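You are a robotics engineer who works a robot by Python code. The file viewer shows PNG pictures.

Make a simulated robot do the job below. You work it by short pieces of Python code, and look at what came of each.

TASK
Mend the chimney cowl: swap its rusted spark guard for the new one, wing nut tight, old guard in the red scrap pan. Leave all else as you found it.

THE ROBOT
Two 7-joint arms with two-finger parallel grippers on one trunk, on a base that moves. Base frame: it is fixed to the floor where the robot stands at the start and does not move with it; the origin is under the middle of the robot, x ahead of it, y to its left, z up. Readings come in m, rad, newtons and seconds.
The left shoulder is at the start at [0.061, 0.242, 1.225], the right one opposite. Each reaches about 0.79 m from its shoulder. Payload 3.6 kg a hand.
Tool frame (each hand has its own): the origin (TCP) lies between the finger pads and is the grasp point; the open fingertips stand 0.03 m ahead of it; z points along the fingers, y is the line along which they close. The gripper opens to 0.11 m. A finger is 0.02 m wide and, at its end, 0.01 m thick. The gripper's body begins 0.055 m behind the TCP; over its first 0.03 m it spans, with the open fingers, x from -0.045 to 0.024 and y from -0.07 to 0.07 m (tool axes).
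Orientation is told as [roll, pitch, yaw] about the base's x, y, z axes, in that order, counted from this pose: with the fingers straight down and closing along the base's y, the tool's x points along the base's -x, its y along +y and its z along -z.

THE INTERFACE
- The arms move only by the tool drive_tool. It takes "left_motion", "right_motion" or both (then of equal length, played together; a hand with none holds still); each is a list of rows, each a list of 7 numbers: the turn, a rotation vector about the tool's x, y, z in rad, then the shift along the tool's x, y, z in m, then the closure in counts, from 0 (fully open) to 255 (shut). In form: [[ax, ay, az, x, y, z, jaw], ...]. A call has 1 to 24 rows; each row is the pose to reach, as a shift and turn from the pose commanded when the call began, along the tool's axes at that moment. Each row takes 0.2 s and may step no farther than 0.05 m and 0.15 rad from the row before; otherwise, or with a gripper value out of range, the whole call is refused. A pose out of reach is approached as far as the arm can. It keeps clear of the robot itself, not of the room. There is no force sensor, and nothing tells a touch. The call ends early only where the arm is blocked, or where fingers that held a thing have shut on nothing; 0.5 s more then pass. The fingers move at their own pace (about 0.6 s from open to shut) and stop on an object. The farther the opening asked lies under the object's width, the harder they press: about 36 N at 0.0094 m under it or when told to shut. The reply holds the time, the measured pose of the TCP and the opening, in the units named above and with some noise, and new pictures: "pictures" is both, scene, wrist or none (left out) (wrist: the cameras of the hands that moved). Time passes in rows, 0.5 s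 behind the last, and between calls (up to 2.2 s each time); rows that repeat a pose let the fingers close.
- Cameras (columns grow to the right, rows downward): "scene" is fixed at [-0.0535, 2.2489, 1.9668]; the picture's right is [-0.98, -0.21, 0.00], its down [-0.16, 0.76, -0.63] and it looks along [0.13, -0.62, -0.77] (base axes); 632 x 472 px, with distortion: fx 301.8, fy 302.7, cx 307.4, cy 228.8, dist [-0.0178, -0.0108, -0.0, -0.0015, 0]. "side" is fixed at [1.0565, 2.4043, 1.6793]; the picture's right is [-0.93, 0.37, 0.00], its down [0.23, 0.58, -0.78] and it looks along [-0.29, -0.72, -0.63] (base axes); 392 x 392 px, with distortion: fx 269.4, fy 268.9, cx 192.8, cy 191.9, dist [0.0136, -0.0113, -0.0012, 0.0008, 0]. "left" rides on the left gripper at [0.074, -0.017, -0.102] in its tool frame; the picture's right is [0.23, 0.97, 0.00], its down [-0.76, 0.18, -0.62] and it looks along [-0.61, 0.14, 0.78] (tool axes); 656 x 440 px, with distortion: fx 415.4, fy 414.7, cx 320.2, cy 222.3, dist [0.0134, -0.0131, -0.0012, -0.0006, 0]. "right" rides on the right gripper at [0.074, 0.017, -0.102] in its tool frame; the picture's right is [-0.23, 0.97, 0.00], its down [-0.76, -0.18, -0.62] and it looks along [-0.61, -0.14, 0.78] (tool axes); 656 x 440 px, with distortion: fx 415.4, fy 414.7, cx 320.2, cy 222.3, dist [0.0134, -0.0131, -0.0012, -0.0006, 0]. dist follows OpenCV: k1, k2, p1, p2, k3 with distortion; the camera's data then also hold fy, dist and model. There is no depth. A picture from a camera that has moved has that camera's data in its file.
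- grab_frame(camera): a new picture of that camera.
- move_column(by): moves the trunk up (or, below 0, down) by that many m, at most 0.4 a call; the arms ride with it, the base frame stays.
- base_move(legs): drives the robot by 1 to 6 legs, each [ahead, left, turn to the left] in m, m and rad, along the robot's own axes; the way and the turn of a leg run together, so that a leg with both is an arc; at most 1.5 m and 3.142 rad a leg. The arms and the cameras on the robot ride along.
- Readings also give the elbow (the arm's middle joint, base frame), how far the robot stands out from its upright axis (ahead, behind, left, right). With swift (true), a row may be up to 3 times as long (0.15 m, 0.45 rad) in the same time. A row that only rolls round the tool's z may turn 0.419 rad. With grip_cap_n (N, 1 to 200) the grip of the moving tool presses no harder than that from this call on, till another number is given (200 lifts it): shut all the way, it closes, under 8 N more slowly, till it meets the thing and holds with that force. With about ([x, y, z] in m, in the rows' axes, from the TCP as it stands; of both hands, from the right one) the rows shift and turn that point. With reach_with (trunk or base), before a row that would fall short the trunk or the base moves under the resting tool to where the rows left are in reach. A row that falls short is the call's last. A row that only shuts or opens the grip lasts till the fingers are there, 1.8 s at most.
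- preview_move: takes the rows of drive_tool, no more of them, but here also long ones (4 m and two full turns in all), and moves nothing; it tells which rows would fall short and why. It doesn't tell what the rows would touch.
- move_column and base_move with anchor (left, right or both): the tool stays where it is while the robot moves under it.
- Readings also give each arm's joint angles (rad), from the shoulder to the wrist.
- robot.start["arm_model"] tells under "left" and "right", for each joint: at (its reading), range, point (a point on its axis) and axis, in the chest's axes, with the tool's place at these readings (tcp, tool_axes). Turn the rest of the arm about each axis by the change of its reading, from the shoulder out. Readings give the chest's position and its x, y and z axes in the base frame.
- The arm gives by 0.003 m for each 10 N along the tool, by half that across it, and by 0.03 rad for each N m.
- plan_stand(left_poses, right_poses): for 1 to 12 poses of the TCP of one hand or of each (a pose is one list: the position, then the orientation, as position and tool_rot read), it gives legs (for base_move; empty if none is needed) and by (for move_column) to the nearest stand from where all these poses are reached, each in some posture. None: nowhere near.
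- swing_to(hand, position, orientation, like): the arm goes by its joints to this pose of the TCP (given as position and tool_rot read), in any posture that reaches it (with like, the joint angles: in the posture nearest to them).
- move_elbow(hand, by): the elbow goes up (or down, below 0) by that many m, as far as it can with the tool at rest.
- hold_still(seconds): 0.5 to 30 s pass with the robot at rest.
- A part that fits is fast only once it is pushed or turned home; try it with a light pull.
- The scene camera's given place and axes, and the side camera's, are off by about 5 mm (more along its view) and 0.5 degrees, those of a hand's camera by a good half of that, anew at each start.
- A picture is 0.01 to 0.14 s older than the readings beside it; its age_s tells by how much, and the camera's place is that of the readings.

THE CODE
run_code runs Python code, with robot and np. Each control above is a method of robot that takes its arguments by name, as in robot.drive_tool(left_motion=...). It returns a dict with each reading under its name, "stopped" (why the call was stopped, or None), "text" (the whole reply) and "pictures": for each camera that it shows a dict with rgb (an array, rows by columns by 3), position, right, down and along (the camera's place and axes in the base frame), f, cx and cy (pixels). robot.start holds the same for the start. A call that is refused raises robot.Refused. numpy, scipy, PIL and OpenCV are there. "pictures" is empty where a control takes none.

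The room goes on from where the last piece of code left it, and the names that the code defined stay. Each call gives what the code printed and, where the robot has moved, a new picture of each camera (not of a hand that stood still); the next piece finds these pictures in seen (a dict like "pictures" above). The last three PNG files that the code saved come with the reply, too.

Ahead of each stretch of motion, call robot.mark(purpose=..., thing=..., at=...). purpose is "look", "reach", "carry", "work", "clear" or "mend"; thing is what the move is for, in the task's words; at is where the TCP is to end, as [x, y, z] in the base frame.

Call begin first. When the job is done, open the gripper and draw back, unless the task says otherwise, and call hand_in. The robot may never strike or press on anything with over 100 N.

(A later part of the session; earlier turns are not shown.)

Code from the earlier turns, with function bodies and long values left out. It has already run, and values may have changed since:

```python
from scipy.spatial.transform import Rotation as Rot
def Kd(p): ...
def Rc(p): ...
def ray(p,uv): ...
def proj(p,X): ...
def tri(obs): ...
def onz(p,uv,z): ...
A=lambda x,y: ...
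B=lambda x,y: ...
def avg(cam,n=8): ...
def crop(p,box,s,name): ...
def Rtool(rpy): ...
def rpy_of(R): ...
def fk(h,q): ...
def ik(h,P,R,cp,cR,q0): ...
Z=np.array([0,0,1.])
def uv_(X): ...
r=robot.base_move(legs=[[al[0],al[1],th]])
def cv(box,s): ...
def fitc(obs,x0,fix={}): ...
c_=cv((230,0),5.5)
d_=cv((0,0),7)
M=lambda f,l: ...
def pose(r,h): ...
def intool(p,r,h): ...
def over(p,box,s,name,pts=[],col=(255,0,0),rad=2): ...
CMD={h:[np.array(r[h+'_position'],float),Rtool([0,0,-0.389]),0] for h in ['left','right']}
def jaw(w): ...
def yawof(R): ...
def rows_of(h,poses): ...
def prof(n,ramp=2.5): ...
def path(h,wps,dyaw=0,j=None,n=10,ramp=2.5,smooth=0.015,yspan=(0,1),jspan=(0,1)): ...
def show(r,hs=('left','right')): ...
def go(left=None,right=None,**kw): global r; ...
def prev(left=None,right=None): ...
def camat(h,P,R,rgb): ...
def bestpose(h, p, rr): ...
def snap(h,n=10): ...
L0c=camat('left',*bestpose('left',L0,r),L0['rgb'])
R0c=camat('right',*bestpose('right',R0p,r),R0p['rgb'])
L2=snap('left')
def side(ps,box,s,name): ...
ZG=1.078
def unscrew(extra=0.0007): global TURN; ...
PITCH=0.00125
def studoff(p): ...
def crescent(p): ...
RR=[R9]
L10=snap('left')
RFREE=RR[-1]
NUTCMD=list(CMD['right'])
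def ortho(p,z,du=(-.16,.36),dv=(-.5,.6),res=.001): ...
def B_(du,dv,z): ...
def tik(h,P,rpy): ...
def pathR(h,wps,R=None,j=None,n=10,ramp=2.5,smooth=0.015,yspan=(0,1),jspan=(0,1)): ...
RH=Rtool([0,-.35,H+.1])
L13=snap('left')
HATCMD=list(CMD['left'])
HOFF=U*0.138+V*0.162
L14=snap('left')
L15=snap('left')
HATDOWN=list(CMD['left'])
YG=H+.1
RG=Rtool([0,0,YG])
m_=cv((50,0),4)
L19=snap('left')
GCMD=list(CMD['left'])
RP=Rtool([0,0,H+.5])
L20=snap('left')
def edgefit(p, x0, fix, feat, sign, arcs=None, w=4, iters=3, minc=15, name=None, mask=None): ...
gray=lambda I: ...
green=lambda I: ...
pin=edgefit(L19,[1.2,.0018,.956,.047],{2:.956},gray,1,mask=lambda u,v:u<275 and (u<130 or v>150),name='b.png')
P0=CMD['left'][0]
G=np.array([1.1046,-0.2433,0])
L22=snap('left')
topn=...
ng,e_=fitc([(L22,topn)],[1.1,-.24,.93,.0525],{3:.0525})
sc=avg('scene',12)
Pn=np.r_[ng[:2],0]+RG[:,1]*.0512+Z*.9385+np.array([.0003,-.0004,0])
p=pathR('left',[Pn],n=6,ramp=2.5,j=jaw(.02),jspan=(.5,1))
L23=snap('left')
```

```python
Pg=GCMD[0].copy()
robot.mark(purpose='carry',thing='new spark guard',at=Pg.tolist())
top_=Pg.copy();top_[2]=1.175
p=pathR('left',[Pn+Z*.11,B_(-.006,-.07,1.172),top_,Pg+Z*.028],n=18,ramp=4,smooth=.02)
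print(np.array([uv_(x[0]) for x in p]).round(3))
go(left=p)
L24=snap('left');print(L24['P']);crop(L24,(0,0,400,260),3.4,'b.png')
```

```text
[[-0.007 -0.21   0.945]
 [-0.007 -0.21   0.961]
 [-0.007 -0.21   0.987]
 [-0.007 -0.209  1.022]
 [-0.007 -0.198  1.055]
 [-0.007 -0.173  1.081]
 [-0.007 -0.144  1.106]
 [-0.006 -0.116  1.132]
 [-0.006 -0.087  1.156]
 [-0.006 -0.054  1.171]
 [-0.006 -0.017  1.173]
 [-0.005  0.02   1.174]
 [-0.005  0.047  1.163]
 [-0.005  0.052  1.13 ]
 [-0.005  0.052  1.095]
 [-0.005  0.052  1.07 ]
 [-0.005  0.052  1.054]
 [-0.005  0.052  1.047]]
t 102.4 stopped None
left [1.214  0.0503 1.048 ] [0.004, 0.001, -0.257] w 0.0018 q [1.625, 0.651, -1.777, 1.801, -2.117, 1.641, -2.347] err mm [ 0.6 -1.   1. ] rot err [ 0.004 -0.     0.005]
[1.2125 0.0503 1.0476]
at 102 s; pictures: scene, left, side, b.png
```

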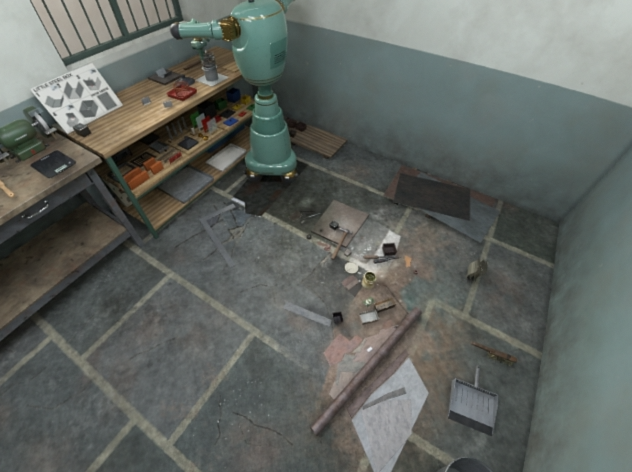

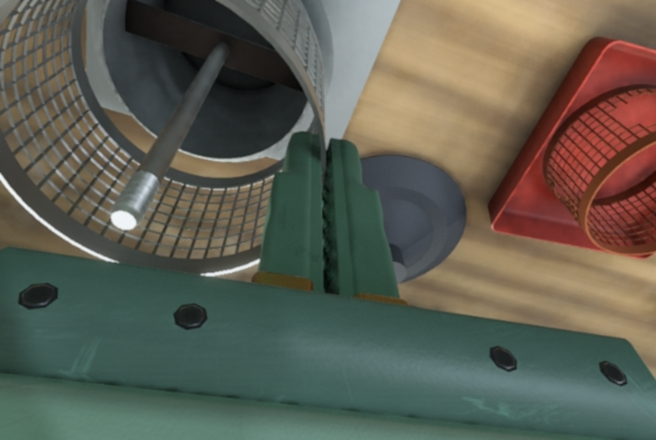

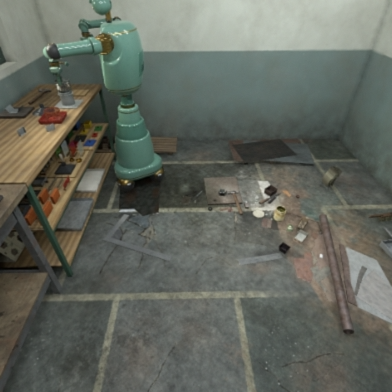

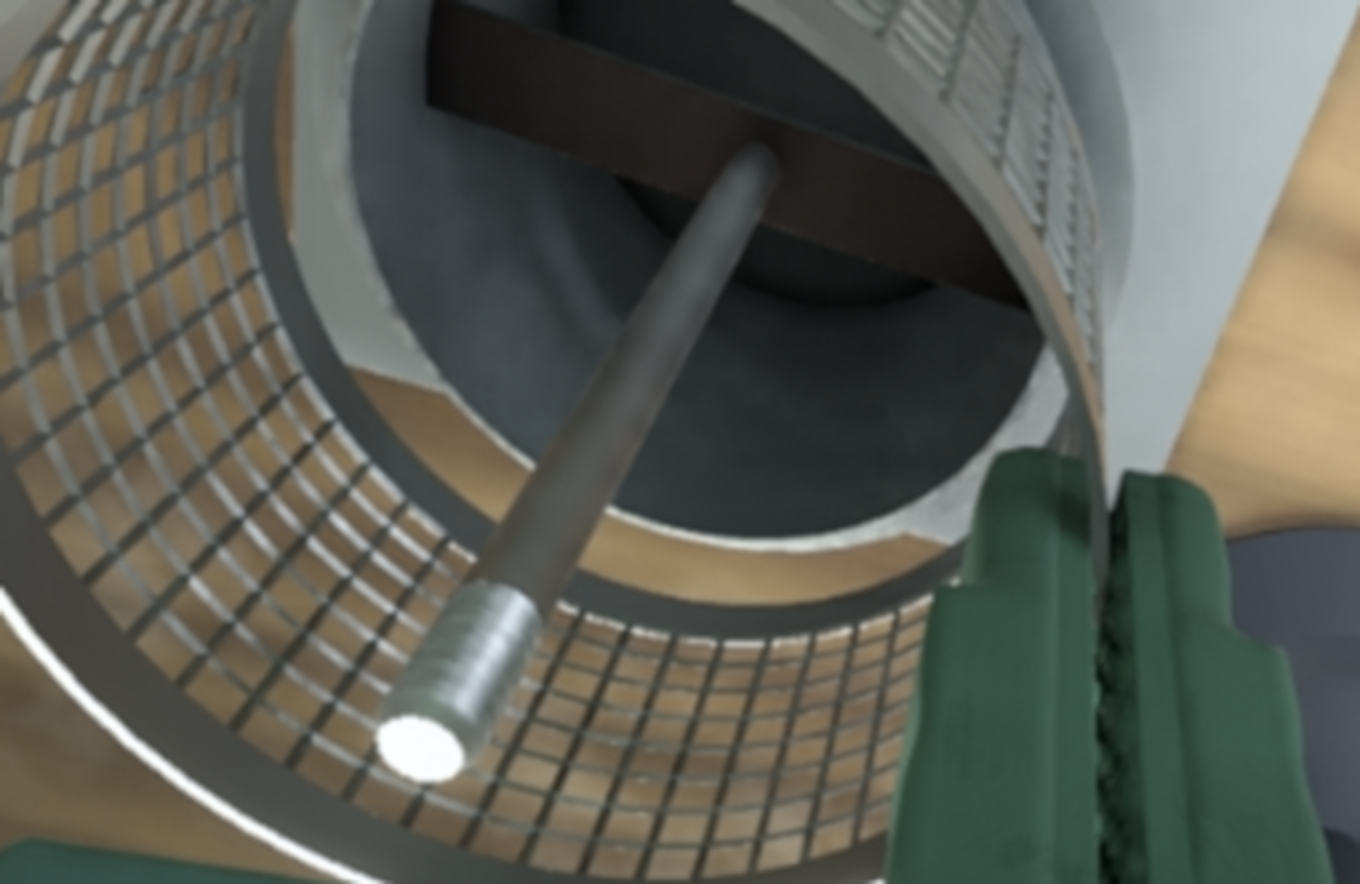

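```python
red=lambda I:I[...,0]
nb=edgefit(L24,np.r_[L24['P']+L24['R']@np.array([0,-.0516,.079]),.0505],{3:.0505},red,-1,mask=lambda u,v:u<270 and (u<130 or v>120));print('new bottom',nb[:2],len(nb[2]),L24['R'].T@(nb[0][:3]-L24['P']))
pi3=edgefit(L24,[1.1995,.0016,.956,.0464],{3:.0464},gray,1,mask=lambda u,v:u<300 and (u<140 or v>110));print('pipe',pi3[:2],len(pi3[2]))
print('offset mm',(pi3[0][:3]-nb[0][:3])*1000)
print('stud',onz(L24,cv((0,0),3.4)(420,749),1.066))
```

```text
new bottom (array([1.1998, 0.0006, 0.9677, 0.0505]), 0.05) 82 [-0.0004 -0.0516  0.0797]
pipe (array([1.1988, 0.0011, 0.9569, 0.0464]), 0.07) 84
offset mm [ -0.9541   0.4796 -10.835 ]
stud [1.2006 0.001  1.066 ]
at 102 s; pictures: none, as the robot has not moved
```

```python
Ps=Pg+np.array([-.0006,.0005,0]);Ps[2]=1.018
go(left=pathR('left',[Ps+Z*.022,Ps],n=6,ramp=2,smooth=.002))
L25=snap('left');print(L25['P']);side([L19,L25],(0,0,400,300),2,'b.png')
pi4=edgefit(L25,[1.1995,.0016,.956,.0464],{3:.0464},gray,1,mask=lambda u,v:u<275 and (u<130 or v>150));print('pipe',pi4[:2],L25['R'].T@(pi4[0][:3]-L25['P']),'old',L19['R'].T@(pin[0][:3]-L19['P']))
```

```text
t 103.9 stopped None
left [1.213  0.052  1.0202] [0.003, -0.001, -0.257] w 0.0018 q [1.569, 0.642, -1.792, 1.777, -2.147, 1.585, -2.328] err mm [0.2 0.2 2.2] rot err [ 0.003 -0.002  0.005]
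[1.2131 0.0523 1.0204]
pipe (array([1.2002, 0.0019, 0.9557, 0.0464]), 0.08) [-0.0004 -0.0521  0.0646] old [-0.0006 -0.0514  0.0638]
at 104 s; pictures: scene, left, side, b.png
```

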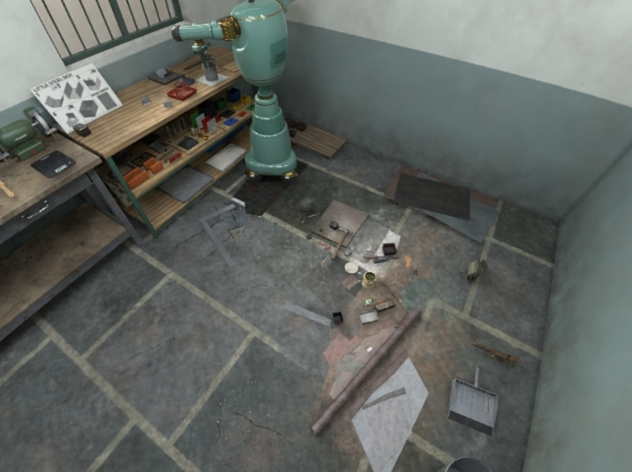

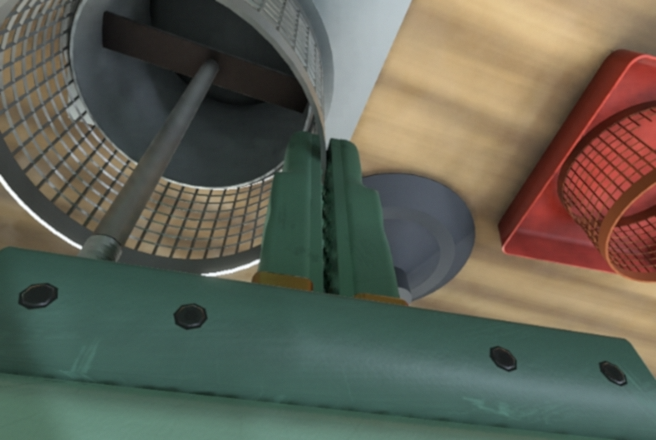

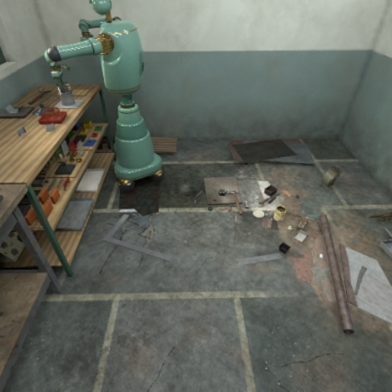

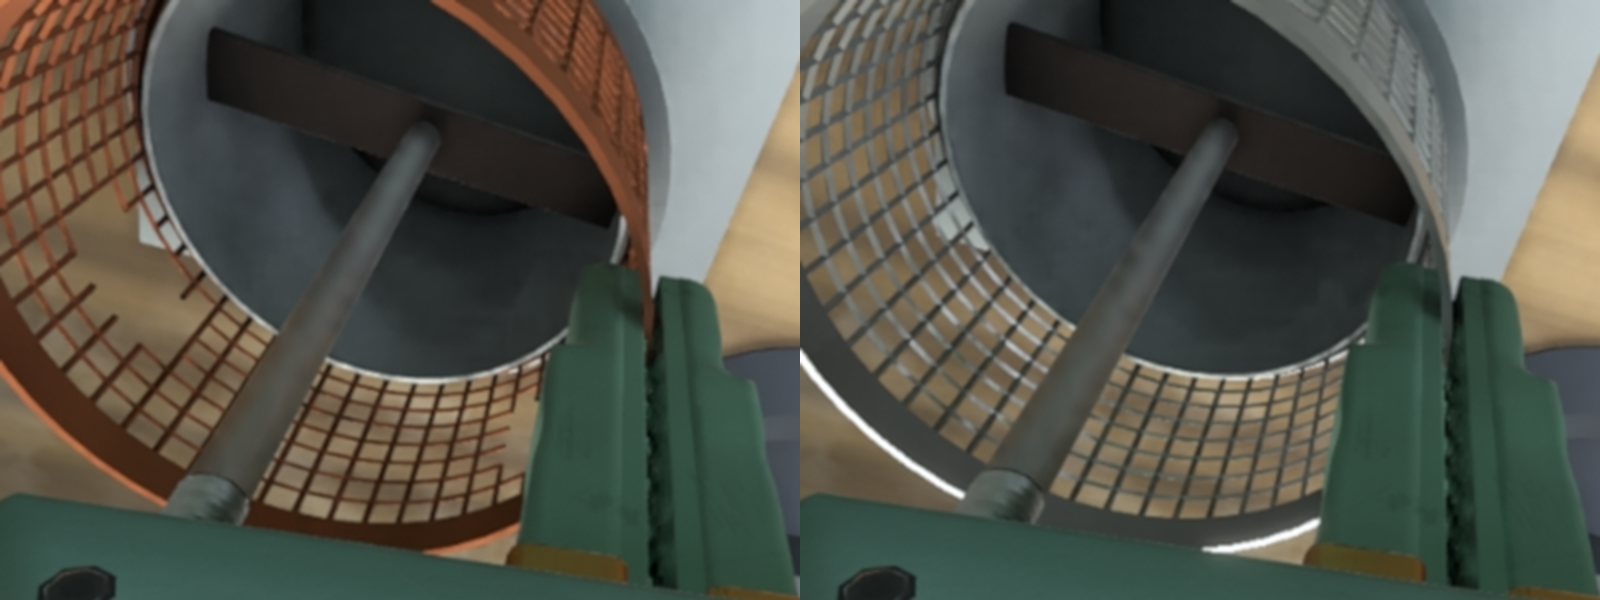

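```python
P0=CMD['left'][0]
robot.mark(purpose='clear',thing='new spark guard',at=(P0+Z*.055).tolist())
p=[(P0+Z*.001,RG,jaw(.012)),(P0+Z*.001,RG,jaw(.024))]+[(P0+Z*(.001+.054*s),RG,jaw(.024)) for s in prof(4,2)]
go(left=p,pictures='none',grip_cap_n=200)
L26=snap('left');print(L26['P']);crop(L26,(0,0,400,260),3,'a.png')
Ph=HATDOWN[0]+Z*.0025
robot.mark(purpose='reach',thing='hat of the cowl',at=Ph.tolist())
p=pathR('left',[B_(.06,.11,1.08),Ph+Z*.075,Ph],R=RH,j=jaw(.05),n=14,ramp=4,smooth=.02,yspan=(0,.8),jspan=(.1,.6))
go(left=p)
L27=snap('left');print(L27['P'],rpy_of(L27['R']));side([L14,L27],(100,0,560,240),1.7,'b.png')
```

```text
t 105.5 stopped None
left [1.2124 0.0519 1.0749] [0.003, -0.001, -0.257] w 0.0239 q [1.66, 0.667, -1.742, 1.822, -2.107, 1.7, -2.374] err mm [-0.4  0.1  1.9] rot err [ 0.003 -0.002  0.005]
[1.2122 0.0529 1.0744]
t 108.7 stopped None
left [1.3803 0.1059 0.9206] [0.002, -0.348, -0.263] w 0.0502 q [1.326, 0.646, -1.759, 1.258, -2.304, 1.079, -2.478] err mm [0.4 0.  0.8] rot err [ 0.002  0.001 -0.   ]
[1.3804 0.1058 0.9198] [ 0.0025 -0.347  -0.2633]
at 109 s; pictures: scene, left, side, a.png, b.png
```

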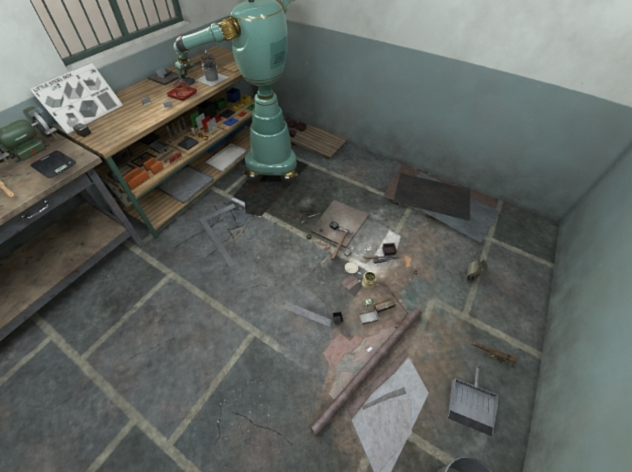

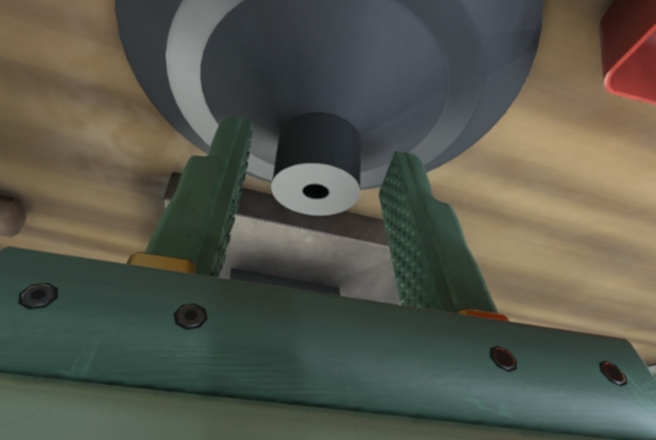

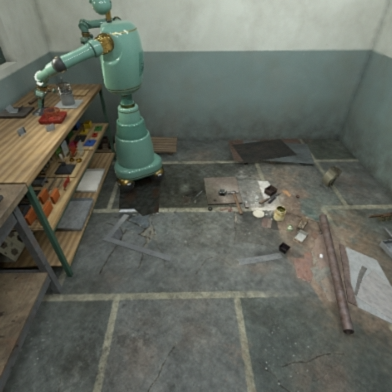

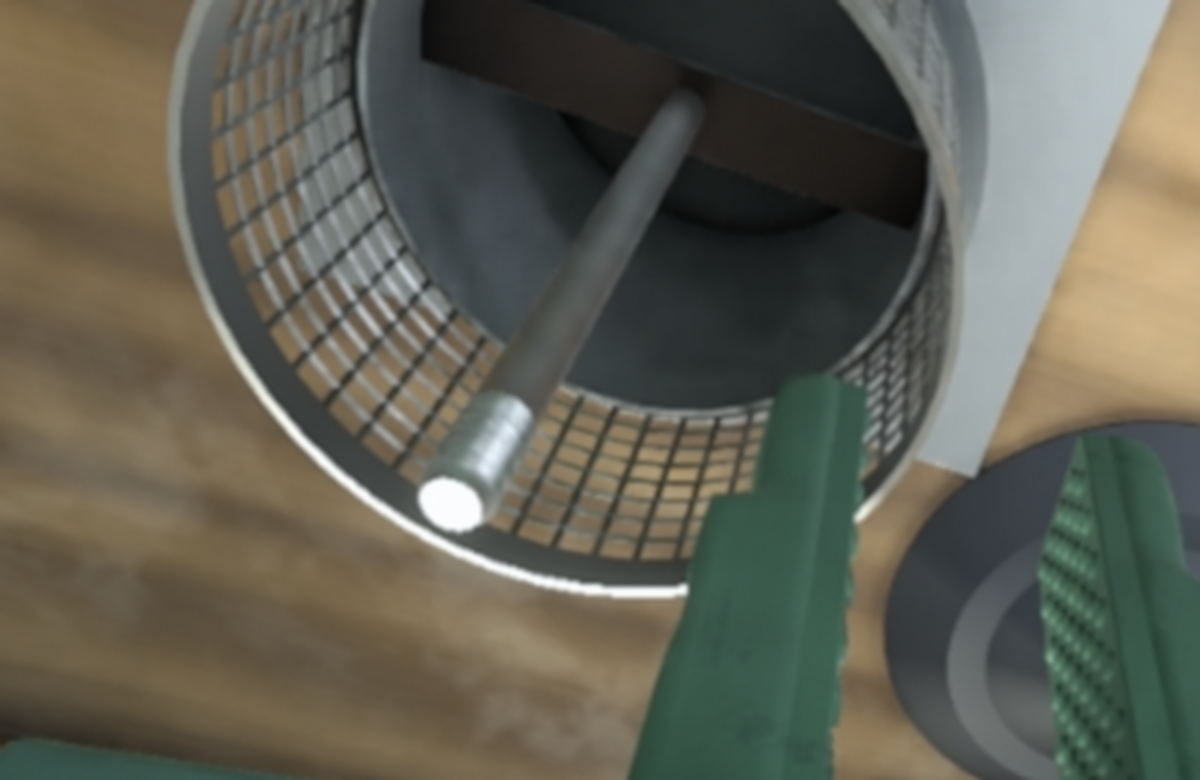

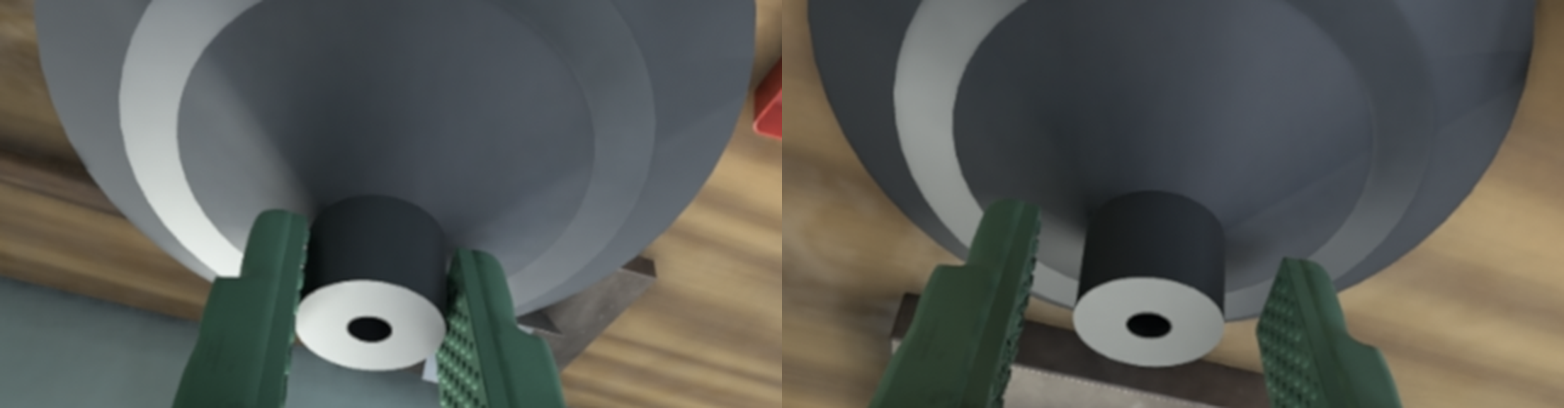

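```python
t3=cv((0,0),3)
print('new top',fitc([(L26,M(t3,[(194,5),(167,130),(180,250),(225,350),(300,450),(400,530),(520,583),(640,599),(860,522),(915,462),(955,370),(966,280),(950,165),(905,65),(860,5)]))],[1.2,0,1.01,.0525],{3:.0525}),'stud',onz(L26,t3(451,504),1.066))
go(left=[(Ph,RH,jaw(.038)),(Ph,RH,jaw(.019))],pictures='none')
assert .027<r['left_gripper_width']<.032
P1=HATCMD[0]
robot.mark(purpose='carry',thing='hat of the cowl',at=P1.tolist())
go(left=pathR('left',[Ph+Z*.17,P1+HOFF*0.55+Z*0.098,P1+Z*.092],n=16,ramp=4.5,smooth=.025))
L28=snap('left');print(L28['P'],rpy_of(L28['R']),L14['P'],L13['P']);side([L14,L28],(100,0,560,240),1.7,'b.png')
def hatpose(p):
    c0=p['P']+p['R']@np.array([-.003,0,.0135])
    bt=edgefit(p,np.r_[c0,.015],{3:.015},gray,-1,w=5,mask=lambda u,v:v<185 or v>205)
    ho=edgefit(p,np.r_[bt[0][:3],.0045],{2:bt[0][2]},gray,1,w=3)
    print('boss',(p['R'].T@(bt[0][:3]-p['P'])*1000).round(2),bt[1],len(bt[2]),'hole px',proj(p,ho[0][:3]).round(2),ho[0][3].round(5))
for x in (L14,L15,L28): hatpose(x)
```

```text
new top (array([1.2003, 0.002 , 1.0103, 0.0525]), 0.26) stud [1.201  0.0017 1.066 ]
t 109.6 stopped None
left [1.3806 0.1063 0.9199] [-0.001, -0.347, -0.26] w 0.03 q [1.325, 0.649, -1.758, 1.262, -2.302, 1.075, -2.475] err mm [0.7 0.4 0.1] rot err [-0.     0.003  0.002]
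t 113.4 stopped None
left [1.1941 0.0043 1.1565] [0.001, -0.347, -0.26] w 0.03 q [1.84, 0.565, -1.709, 2.016, -2.325, 1.778, -2.098] err mm [-0.3  1.4  0.7] rot err [0.002 0.003 0.002]
[1.1941 0.0053 1.156 ] [-0.0006 -0.3466 -0.2593] [1.1933 0.0037 1.1588] [1.1926 0.0043 1.0641]
boss [-3.91  0.17 14.15] 0.08 141 hole px [[316.93 193.41]] 0.00435
boss [-3.84  0.13 14.07] 0.08 145 hole px [[316.94 193.44]] 0.00434
boss [-5.04  0.44 15.92] 0.14 142 hole px [[317.08 193.34]] 0.00435
at 113 s; pictures: scene, left, side, b.png
```

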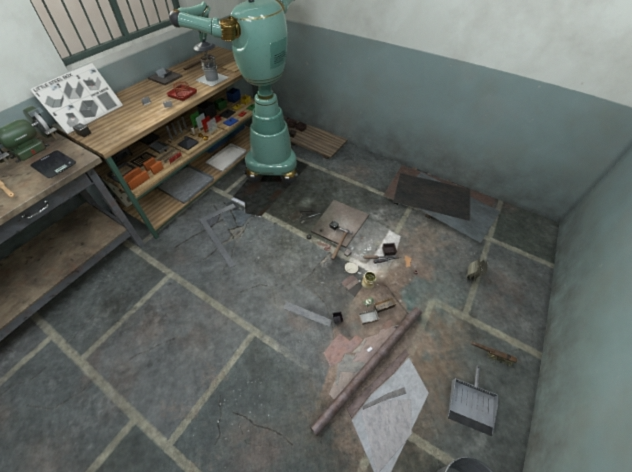

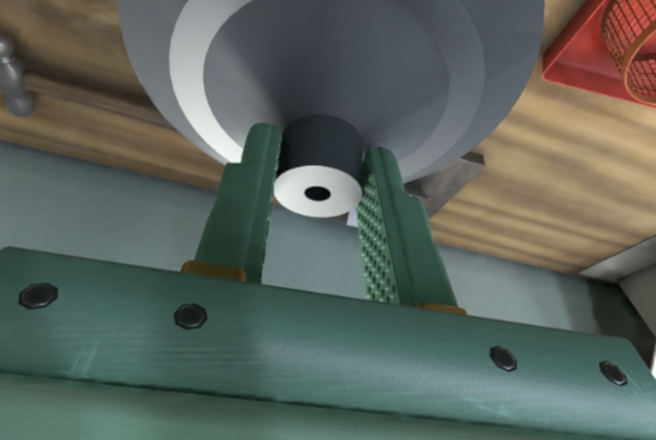

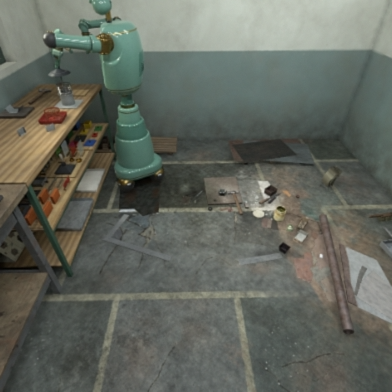

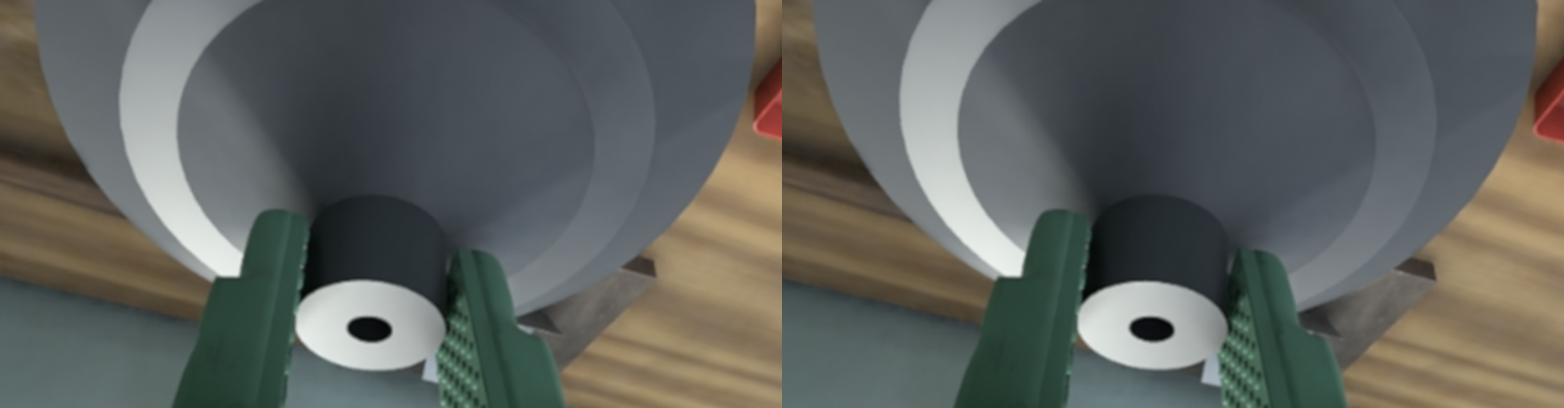

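```python
Pa=P1+np.array([0,-.0005,0])
go(left=[(Pa+Z*dz,RH,jaw(.019)) for dz in (.086,.073,.058,.046,.039,.034,.03,.027)],pictures='none')
L29=snap('left');print(L29['P']);side([L28,L29],(100,0,560,240),1.7,'b.png')
```

```text
t 115.4 stopped None
left [1.1943 0.0026 1.0912] [0.001, -0.345, -0.26] w 0.03 q [1.714, 0.548, -1.784, 2.011, -2.44, 1.682, -2.004] err mm [-0.1  0.2  0.4] rot err [0.002 0.005 0.002]
[1.1942 0.0028 1.091 ]
at 115 s; pictures: scene, left, side, b.png
```

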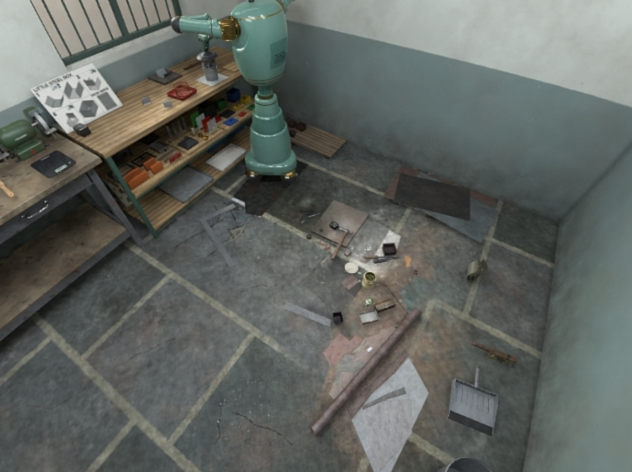

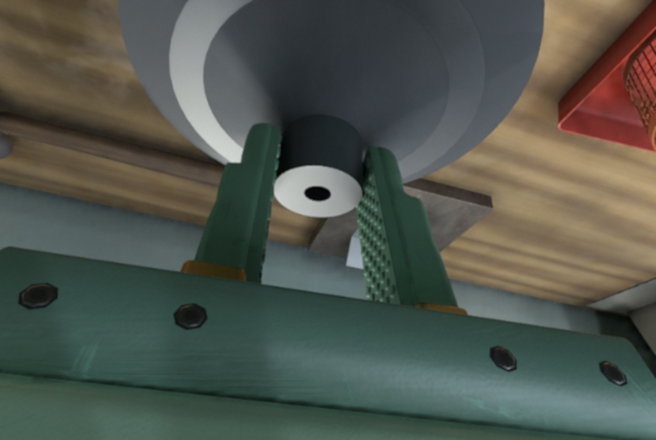

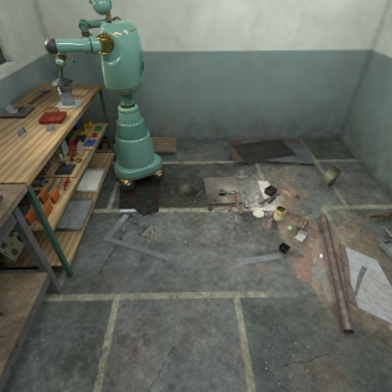

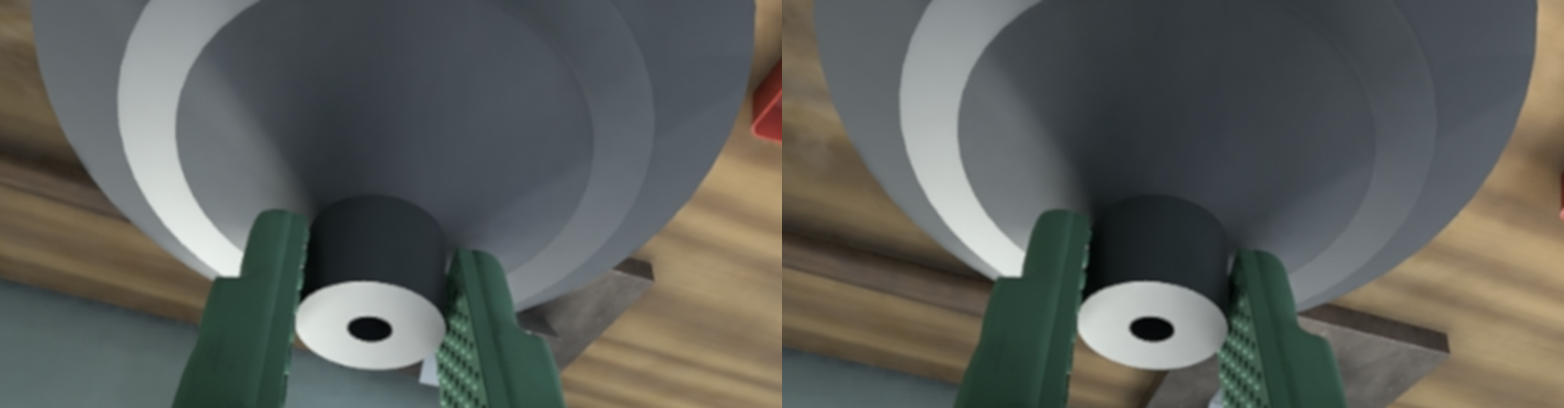

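```python
go(left=pathR('left',[P1-Z*.002],n=5,ramp=2))
L30=snap('left');print(L30['P']);side([L13,L30],(240,100,400,250),4.5,'b.png')
```

```text
t 116.6 stopped None
left [1.1933 0.0031 1.0658] [0.005, -0.352, -0.26] w 0.03 q [1.649, 0.543, -1.799, 1.998, -2.512, 1.663, -1.983] err mm [-1.1  0.2  4. ] rot err [ 0.004 -0.003  0.004]
[1.1932 0.004  1.0646]
at 117 s; pictures: scene, left, side, b.png
```

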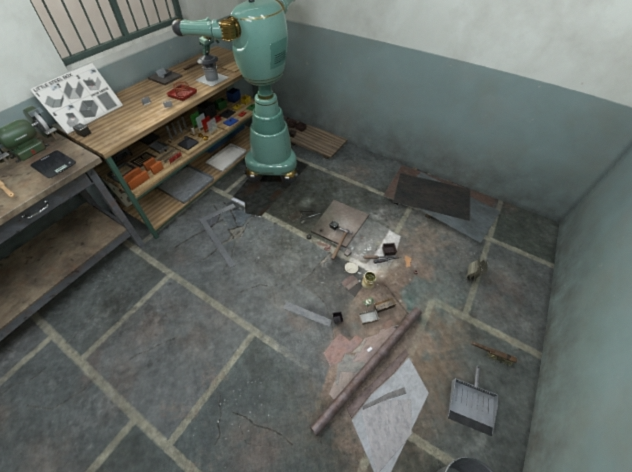

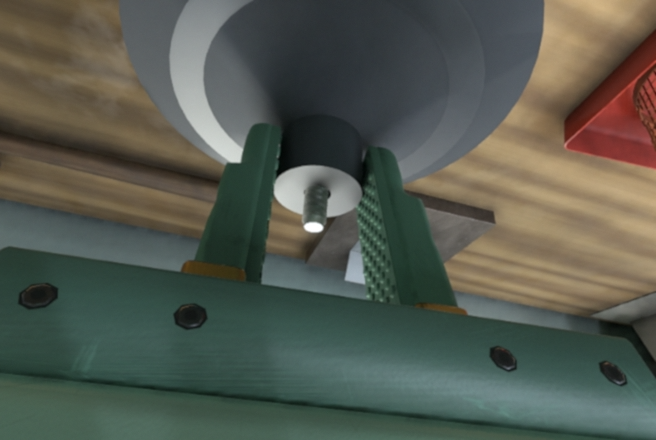

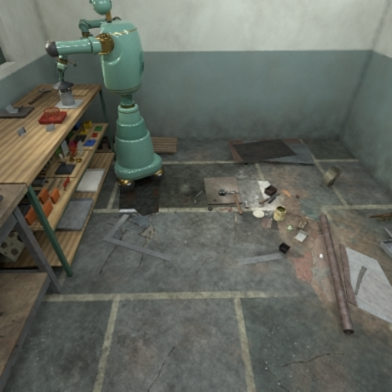

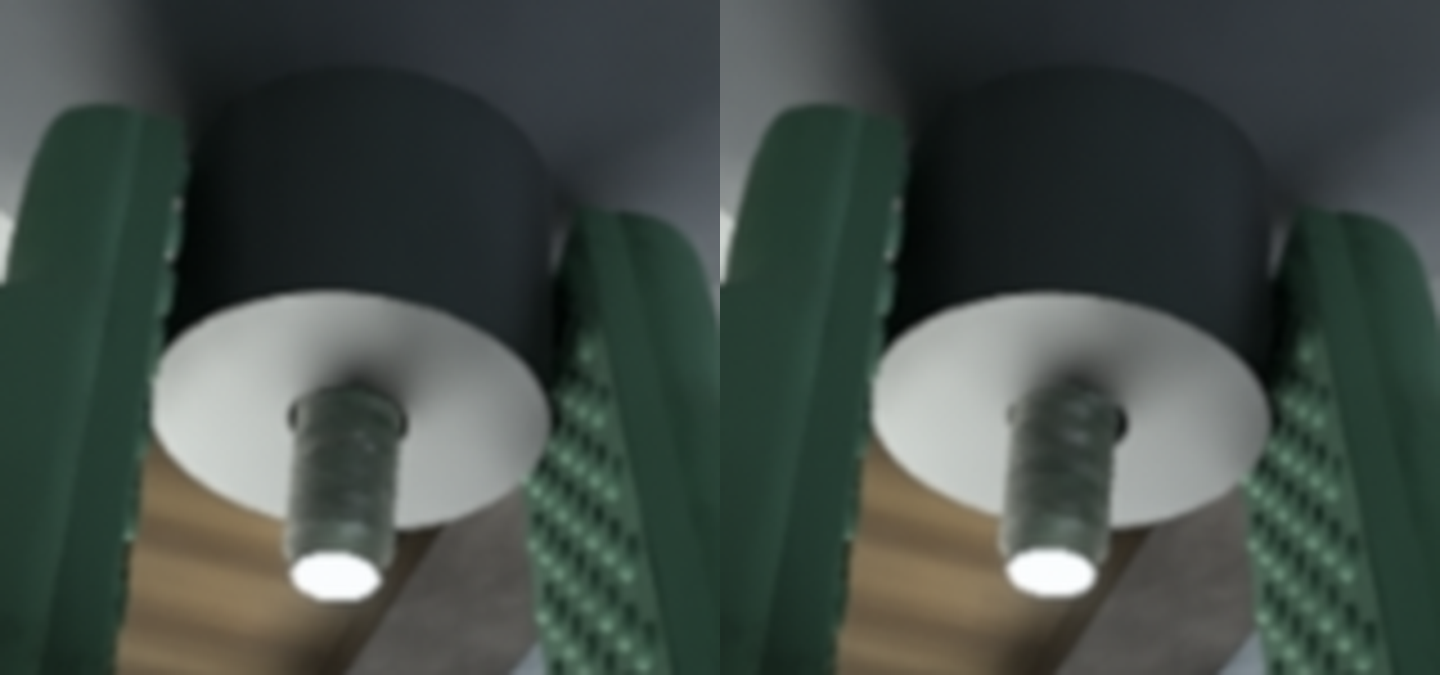

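```python
P0=CMD['left'][0];W=L2['cmd'][0];RW=L2['cmd'][1]
robot.mark(purpose='clear',thing='hat of the cowl',at=W.tolist())
pre=[(P0+Z*.002,RH,jaw(.028)),(P0+Z*.002,RH,jaw(.05))]
save=list(CMD['left']);CMD['left']=list(pre[-1])
p=pre+pathR('left',[P0+Z*.065,W],R=RW,j=0,n=12,ramp=3.5,smooth=.02,yspan=(.15,1),jspan=(.1,.9));CMD['left']=save
go(left=p,pictures='none')
Pn0=NUTCMD[0].copy();RN=NUTCMD[1]
robot.mark(purpose='carry',thing='wing nut',at=[Pn0[0],Pn0[1],1.082])
hov=Pn0+Z*.0135
go(right=pathR('right',[Pn0+Z*.065,hov],R=RN,n=18,ramp=4.5,smooth=.018,yspan=(0,.88)))
R10=snap('right');L31=snap('left');print(R10['P'],RFREE['P'])
side([RFREE,R10],(270,85,385,220),6.5,'a.png');side([L10,L31],(0,0,230,190),3,'b.png')
```

```text
t 120.0 stopped None
left [1.159  0.2279 1.253 ] [-0.003, 0.002, -0.39] w 0.1101 q [2.218, 1.229, -1.737, 2.197, -1.96, 2.204, -2.932] err mm [ 0.9 -0.7  3. ] rot err [-0.002  0.003 -0.001]
t 124.0 stopped None
right [1.2    0.0015 1.0993] [0.001, 0.001, -0.12] w 0.0452 q [1.777, -0.209, -1.857, 1.096, -1.78, 1.623, -2.641] err mm [0.4 1.2 0.7] rot err [ 0.001  0.001 -0.003]
[1.1999 0.0019 1.0992] [1.199  0.0019 1.0847]
at 124 s; pictures: scene, right, left, side, a.png, b.png
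```

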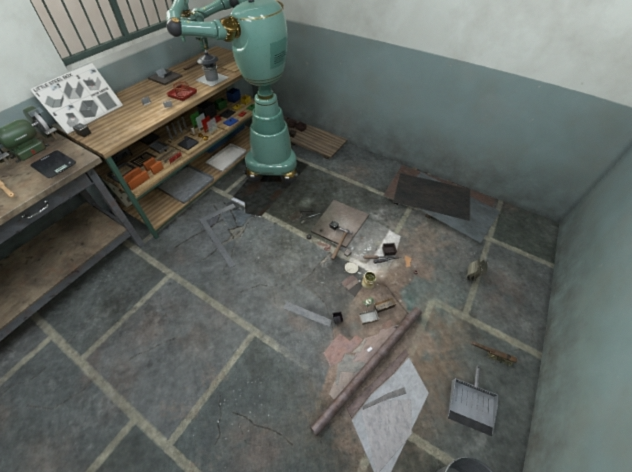

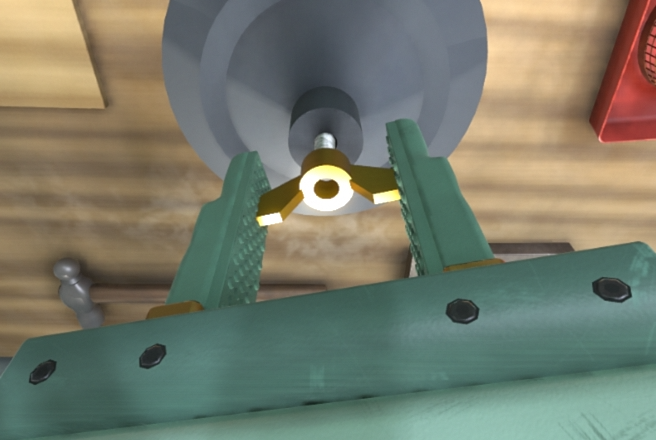

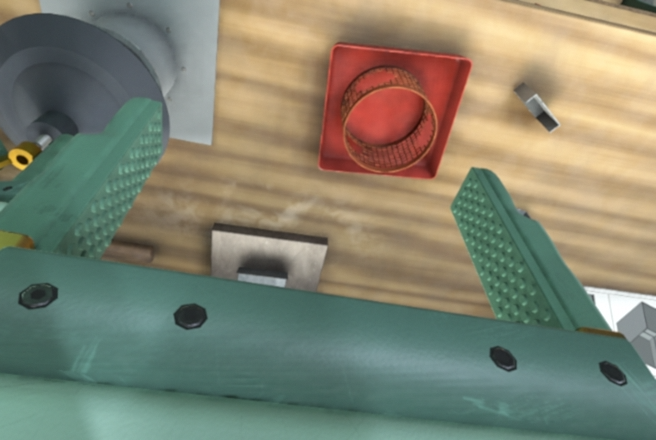

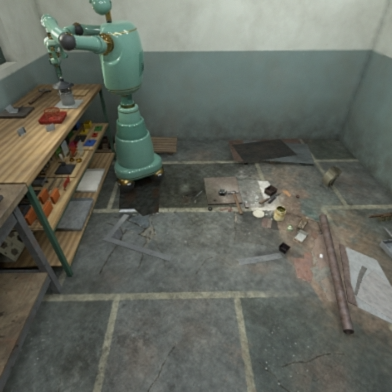

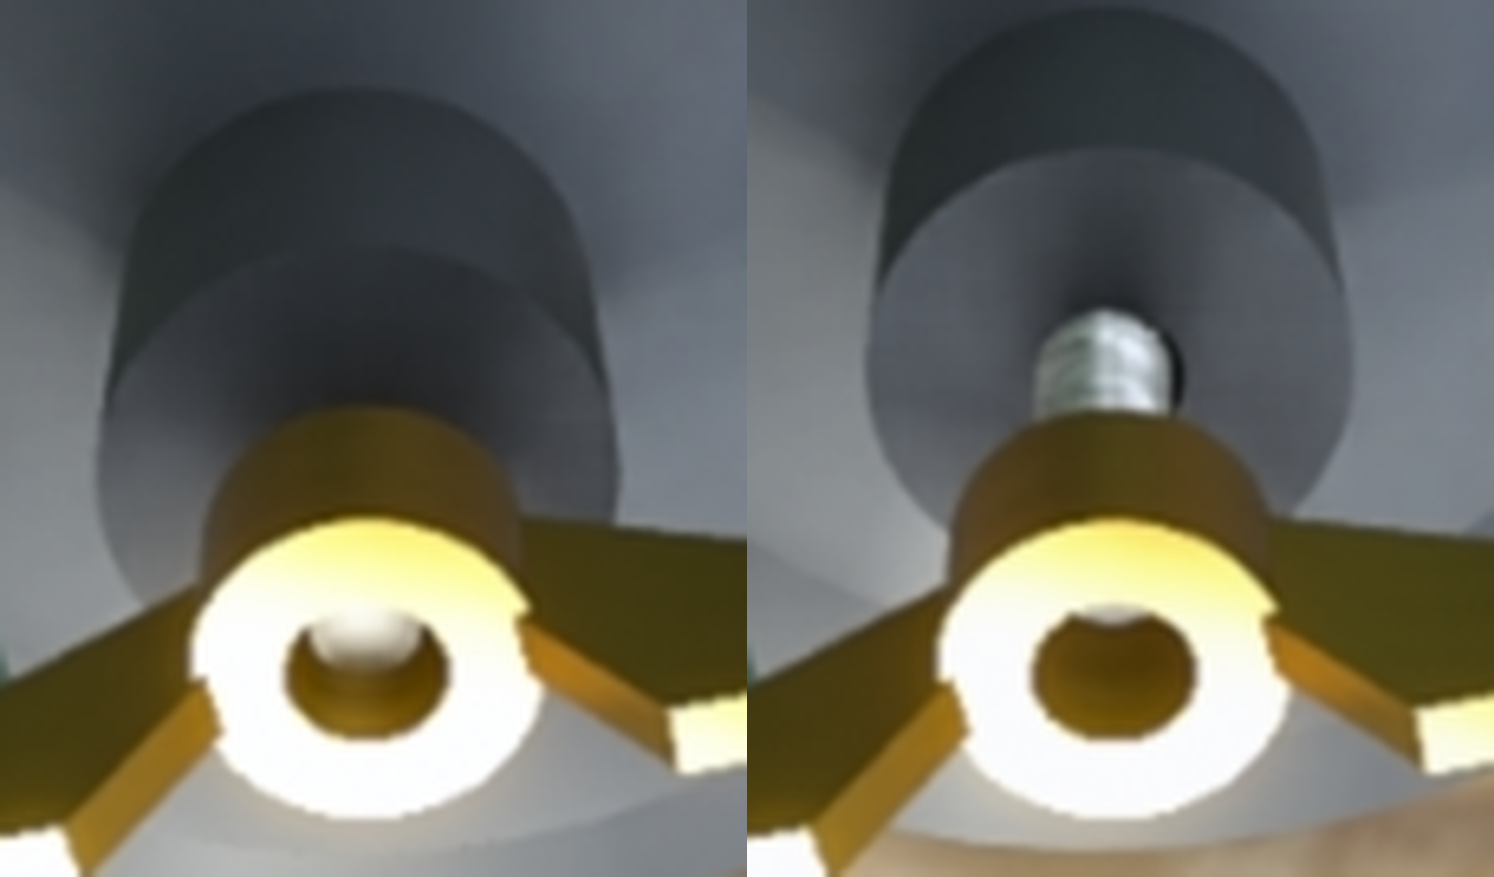

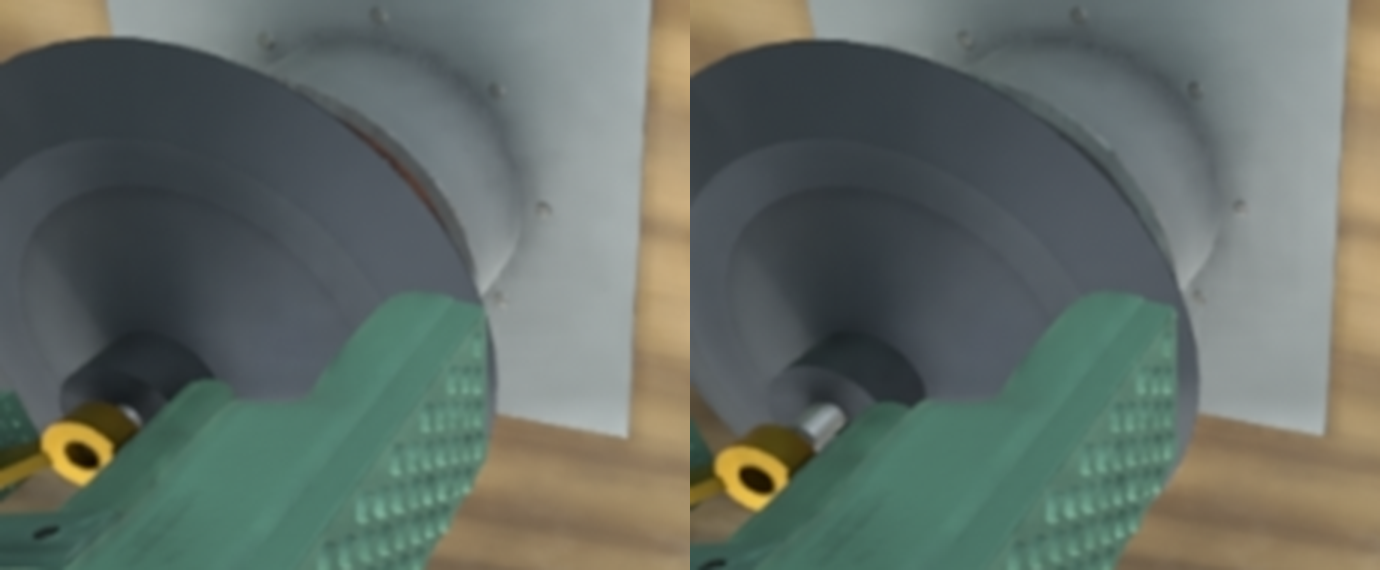

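```python
s_=cv((270,85),6.5)
for x,ox,nm in [(RFREE,0,'free'),(R10,747,'now')]:
    hub=onz(x,s_(367,673),x['P'][2]-.0136);print(nm,'hub',hub)
print('free boss',fitc([(RFREE,M(s_,[(97,470),(115,390),(180,305),(270,260),(360,246),(450,260),(540,312),(600,385),(621,470),(135,590)]))],[1.2,0,1.052,.015],{2:1.052}))
print('now boss',fitc([(R10,M(s_,[(a-747,b) for a,b in [(866,360),(882,280),(940,205),(1020,160),(1110,146),(1200,160),(1280,207),(1338,285),(1355,360),(1325,470),(900,475)]]))],[1.2,0,1.052,.015],{2:1.052}))
print('now stud base',fitc([(R10,M(s_,[(a-747,b) for a,b in [(1038,365),(1057,327),(1103,309),(1150,327),(1170,365)]]))],[1.2,0.001,1.052,.004],{2:1.052,3:.004}))
print('stud far edge',onz(R10,s_(1113-747,626),1.066))
```

```text
free hub [1.2    0.0014 1.0711]
now hub [1.201  0.0014 1.0856]
free boss (array([1.2   , 0.0011, 1.052 , 0.0148]), 0.09)
now boss (array([1.2017, 0.0013, 1.052 , 0.015 ]), 0.09)
now stud base (array([1.201 , 0.0012, 1.052 , 0.004 ]), 0.03)
stud far edge [ 1.2102 -0.0017  1.066 ]
at 124 s; pictures: none, as the robot has not moved
```

```python
Pd=Pn0.copy();Pd[2]=1.080
go(right=pathR('right',[Pd],n=5,ramp=2),pictures='none')
R11=snap('right');print(R11['P'],crescent(R11));side([RR[2],R11],(280,115,375,215),8,'b.png')
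```

```text
t 125.2 stopped None
right [1.2002 0.001  1.0825] [0.001, 0.001, -0.12] w 0.0452 q [1.744, -0.215, -1.873, 1.086, -1.791, 1.597, -2.634] err mm [0.6 0.7 2.5] rot err [ 0.001  0.001 -0.003]
[1.1993 0.001  1.0828] [15.3 41.5 49.  61.2]
at 125 s; pictures: scene, right, side, b.png
```

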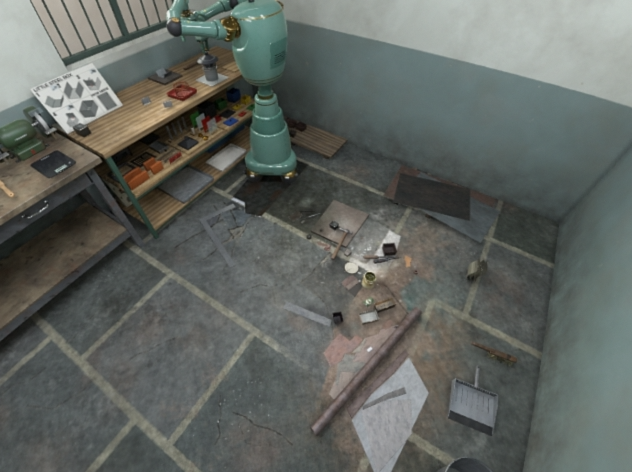

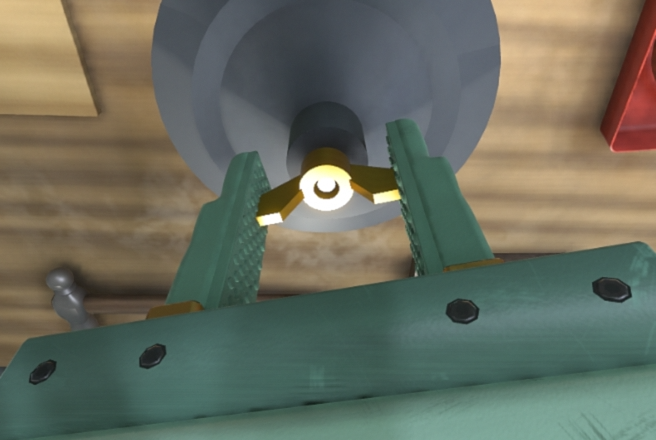

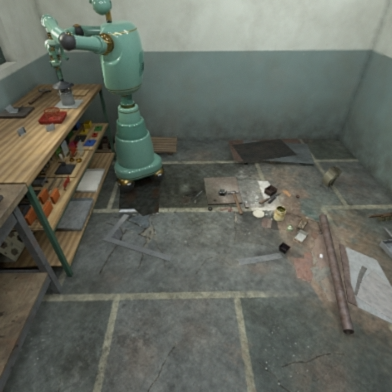

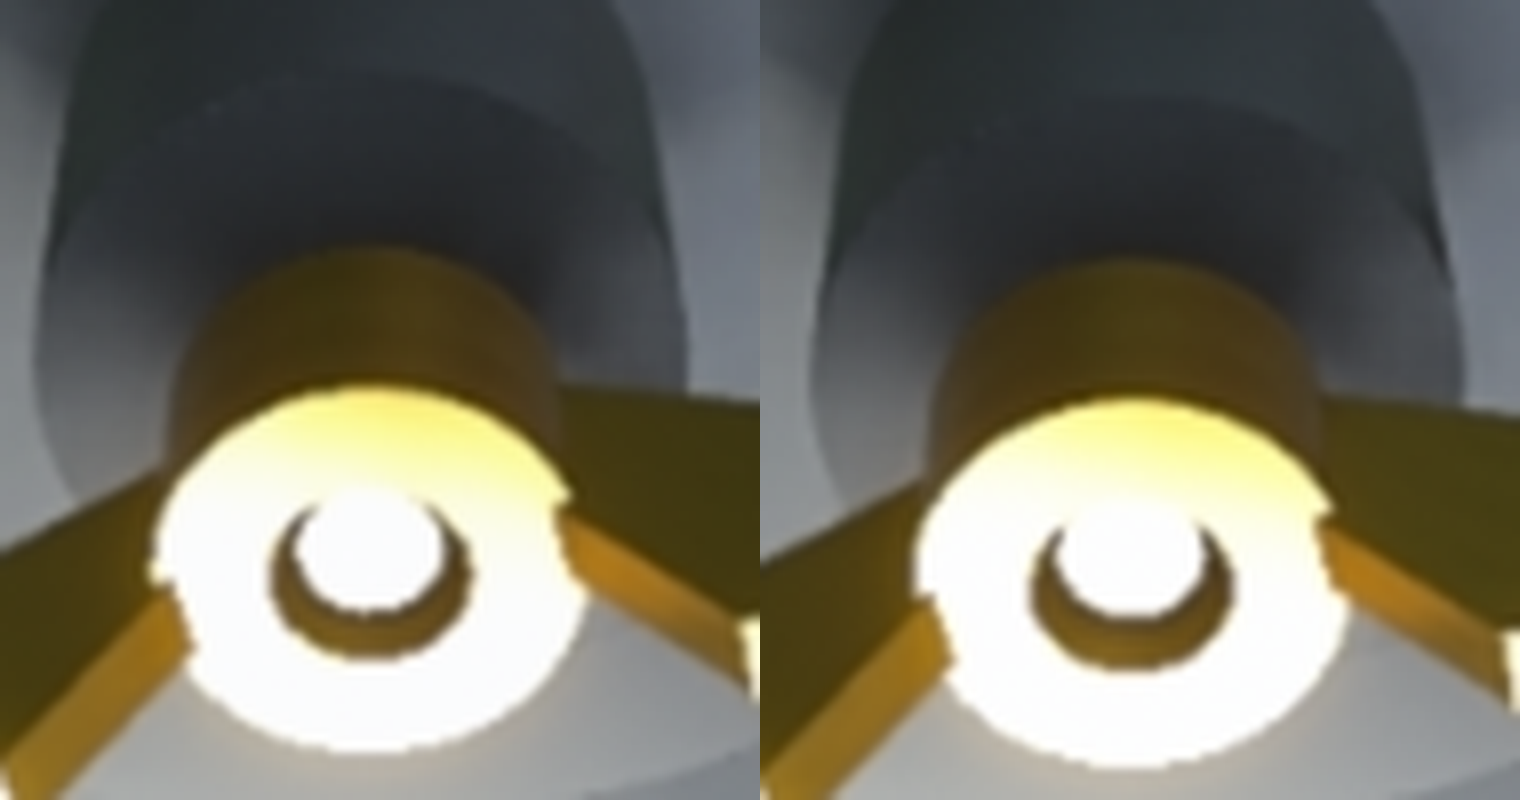

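```python
CN=np.array([1.1997,0.0004,0]);REM=3.86*2*np.pi;DONE=0
def screw(press=0.001):
    global REM,DONE
    P0,Rb,j0=CMD['right'];Rz=lambda a:Rot.from_euler('z',a).as_matrix()@Rb
    Pg=CN+Z*(ZG+PITCH*(REM-np.pi)/2/np.pi);Pe=Pg-Z*press
    p=[(P0+(Pe-P0)*s,Rz(-np.pi*s),jaw(.036)) for s in prof(10,2)]
    p+=[(Pe,Rz(-np.pi),jaw(.062))]
    p+=[(Pe+(Pg-Pe)*s,Rz(-np.pi*(1-s)),jaw(.062)) for s in prof(10,2)]
    p+=[(Pg,Rb,jaw(.054)),(Pg,Rb,jaw(.036))]
    go(right=p[:10],pictures='none');e=snap('right',6)
    if r['stopped']: return e,e
    go(right=p[10:],pictures='none');REM-=np.pi;DONE+=np.pi
    return e,snap('right')
E1,S1=screw(0.0025);print(crescent(S1));L32=snap('left')
side([E1,S1],(260,115,395,230),5.6,'a.png');side([L31,L32],(0,0,230,190),3,'b.png')
```

```text
t 127.6 stopped None
right [1.1999 0.0008 1.082 ] [-0.001, 0.002, 3.026] w 0.0452 q [1.607, -0.185, -1.662, 1.091, -2.108, 1.785, 0.447] err mm [0.2 0.4 2.3] rot err [ 0.001 -0.002  0.001]
t 131.4 stopped None
right [1.1993 0.0008 1.0814] [0.002, 0.002, -0.115] w 0.0452 q [1.742, -0.211, -1.869, 1.091, -1.792, 1.597, -2.634] err mm [-0.4  0.4 -0.8] rot err [0.002 0.002 0.002]
[16.1 42.9 49.7 61.1]
at 131 s; pictures: scene, side, a.png, b.png
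```

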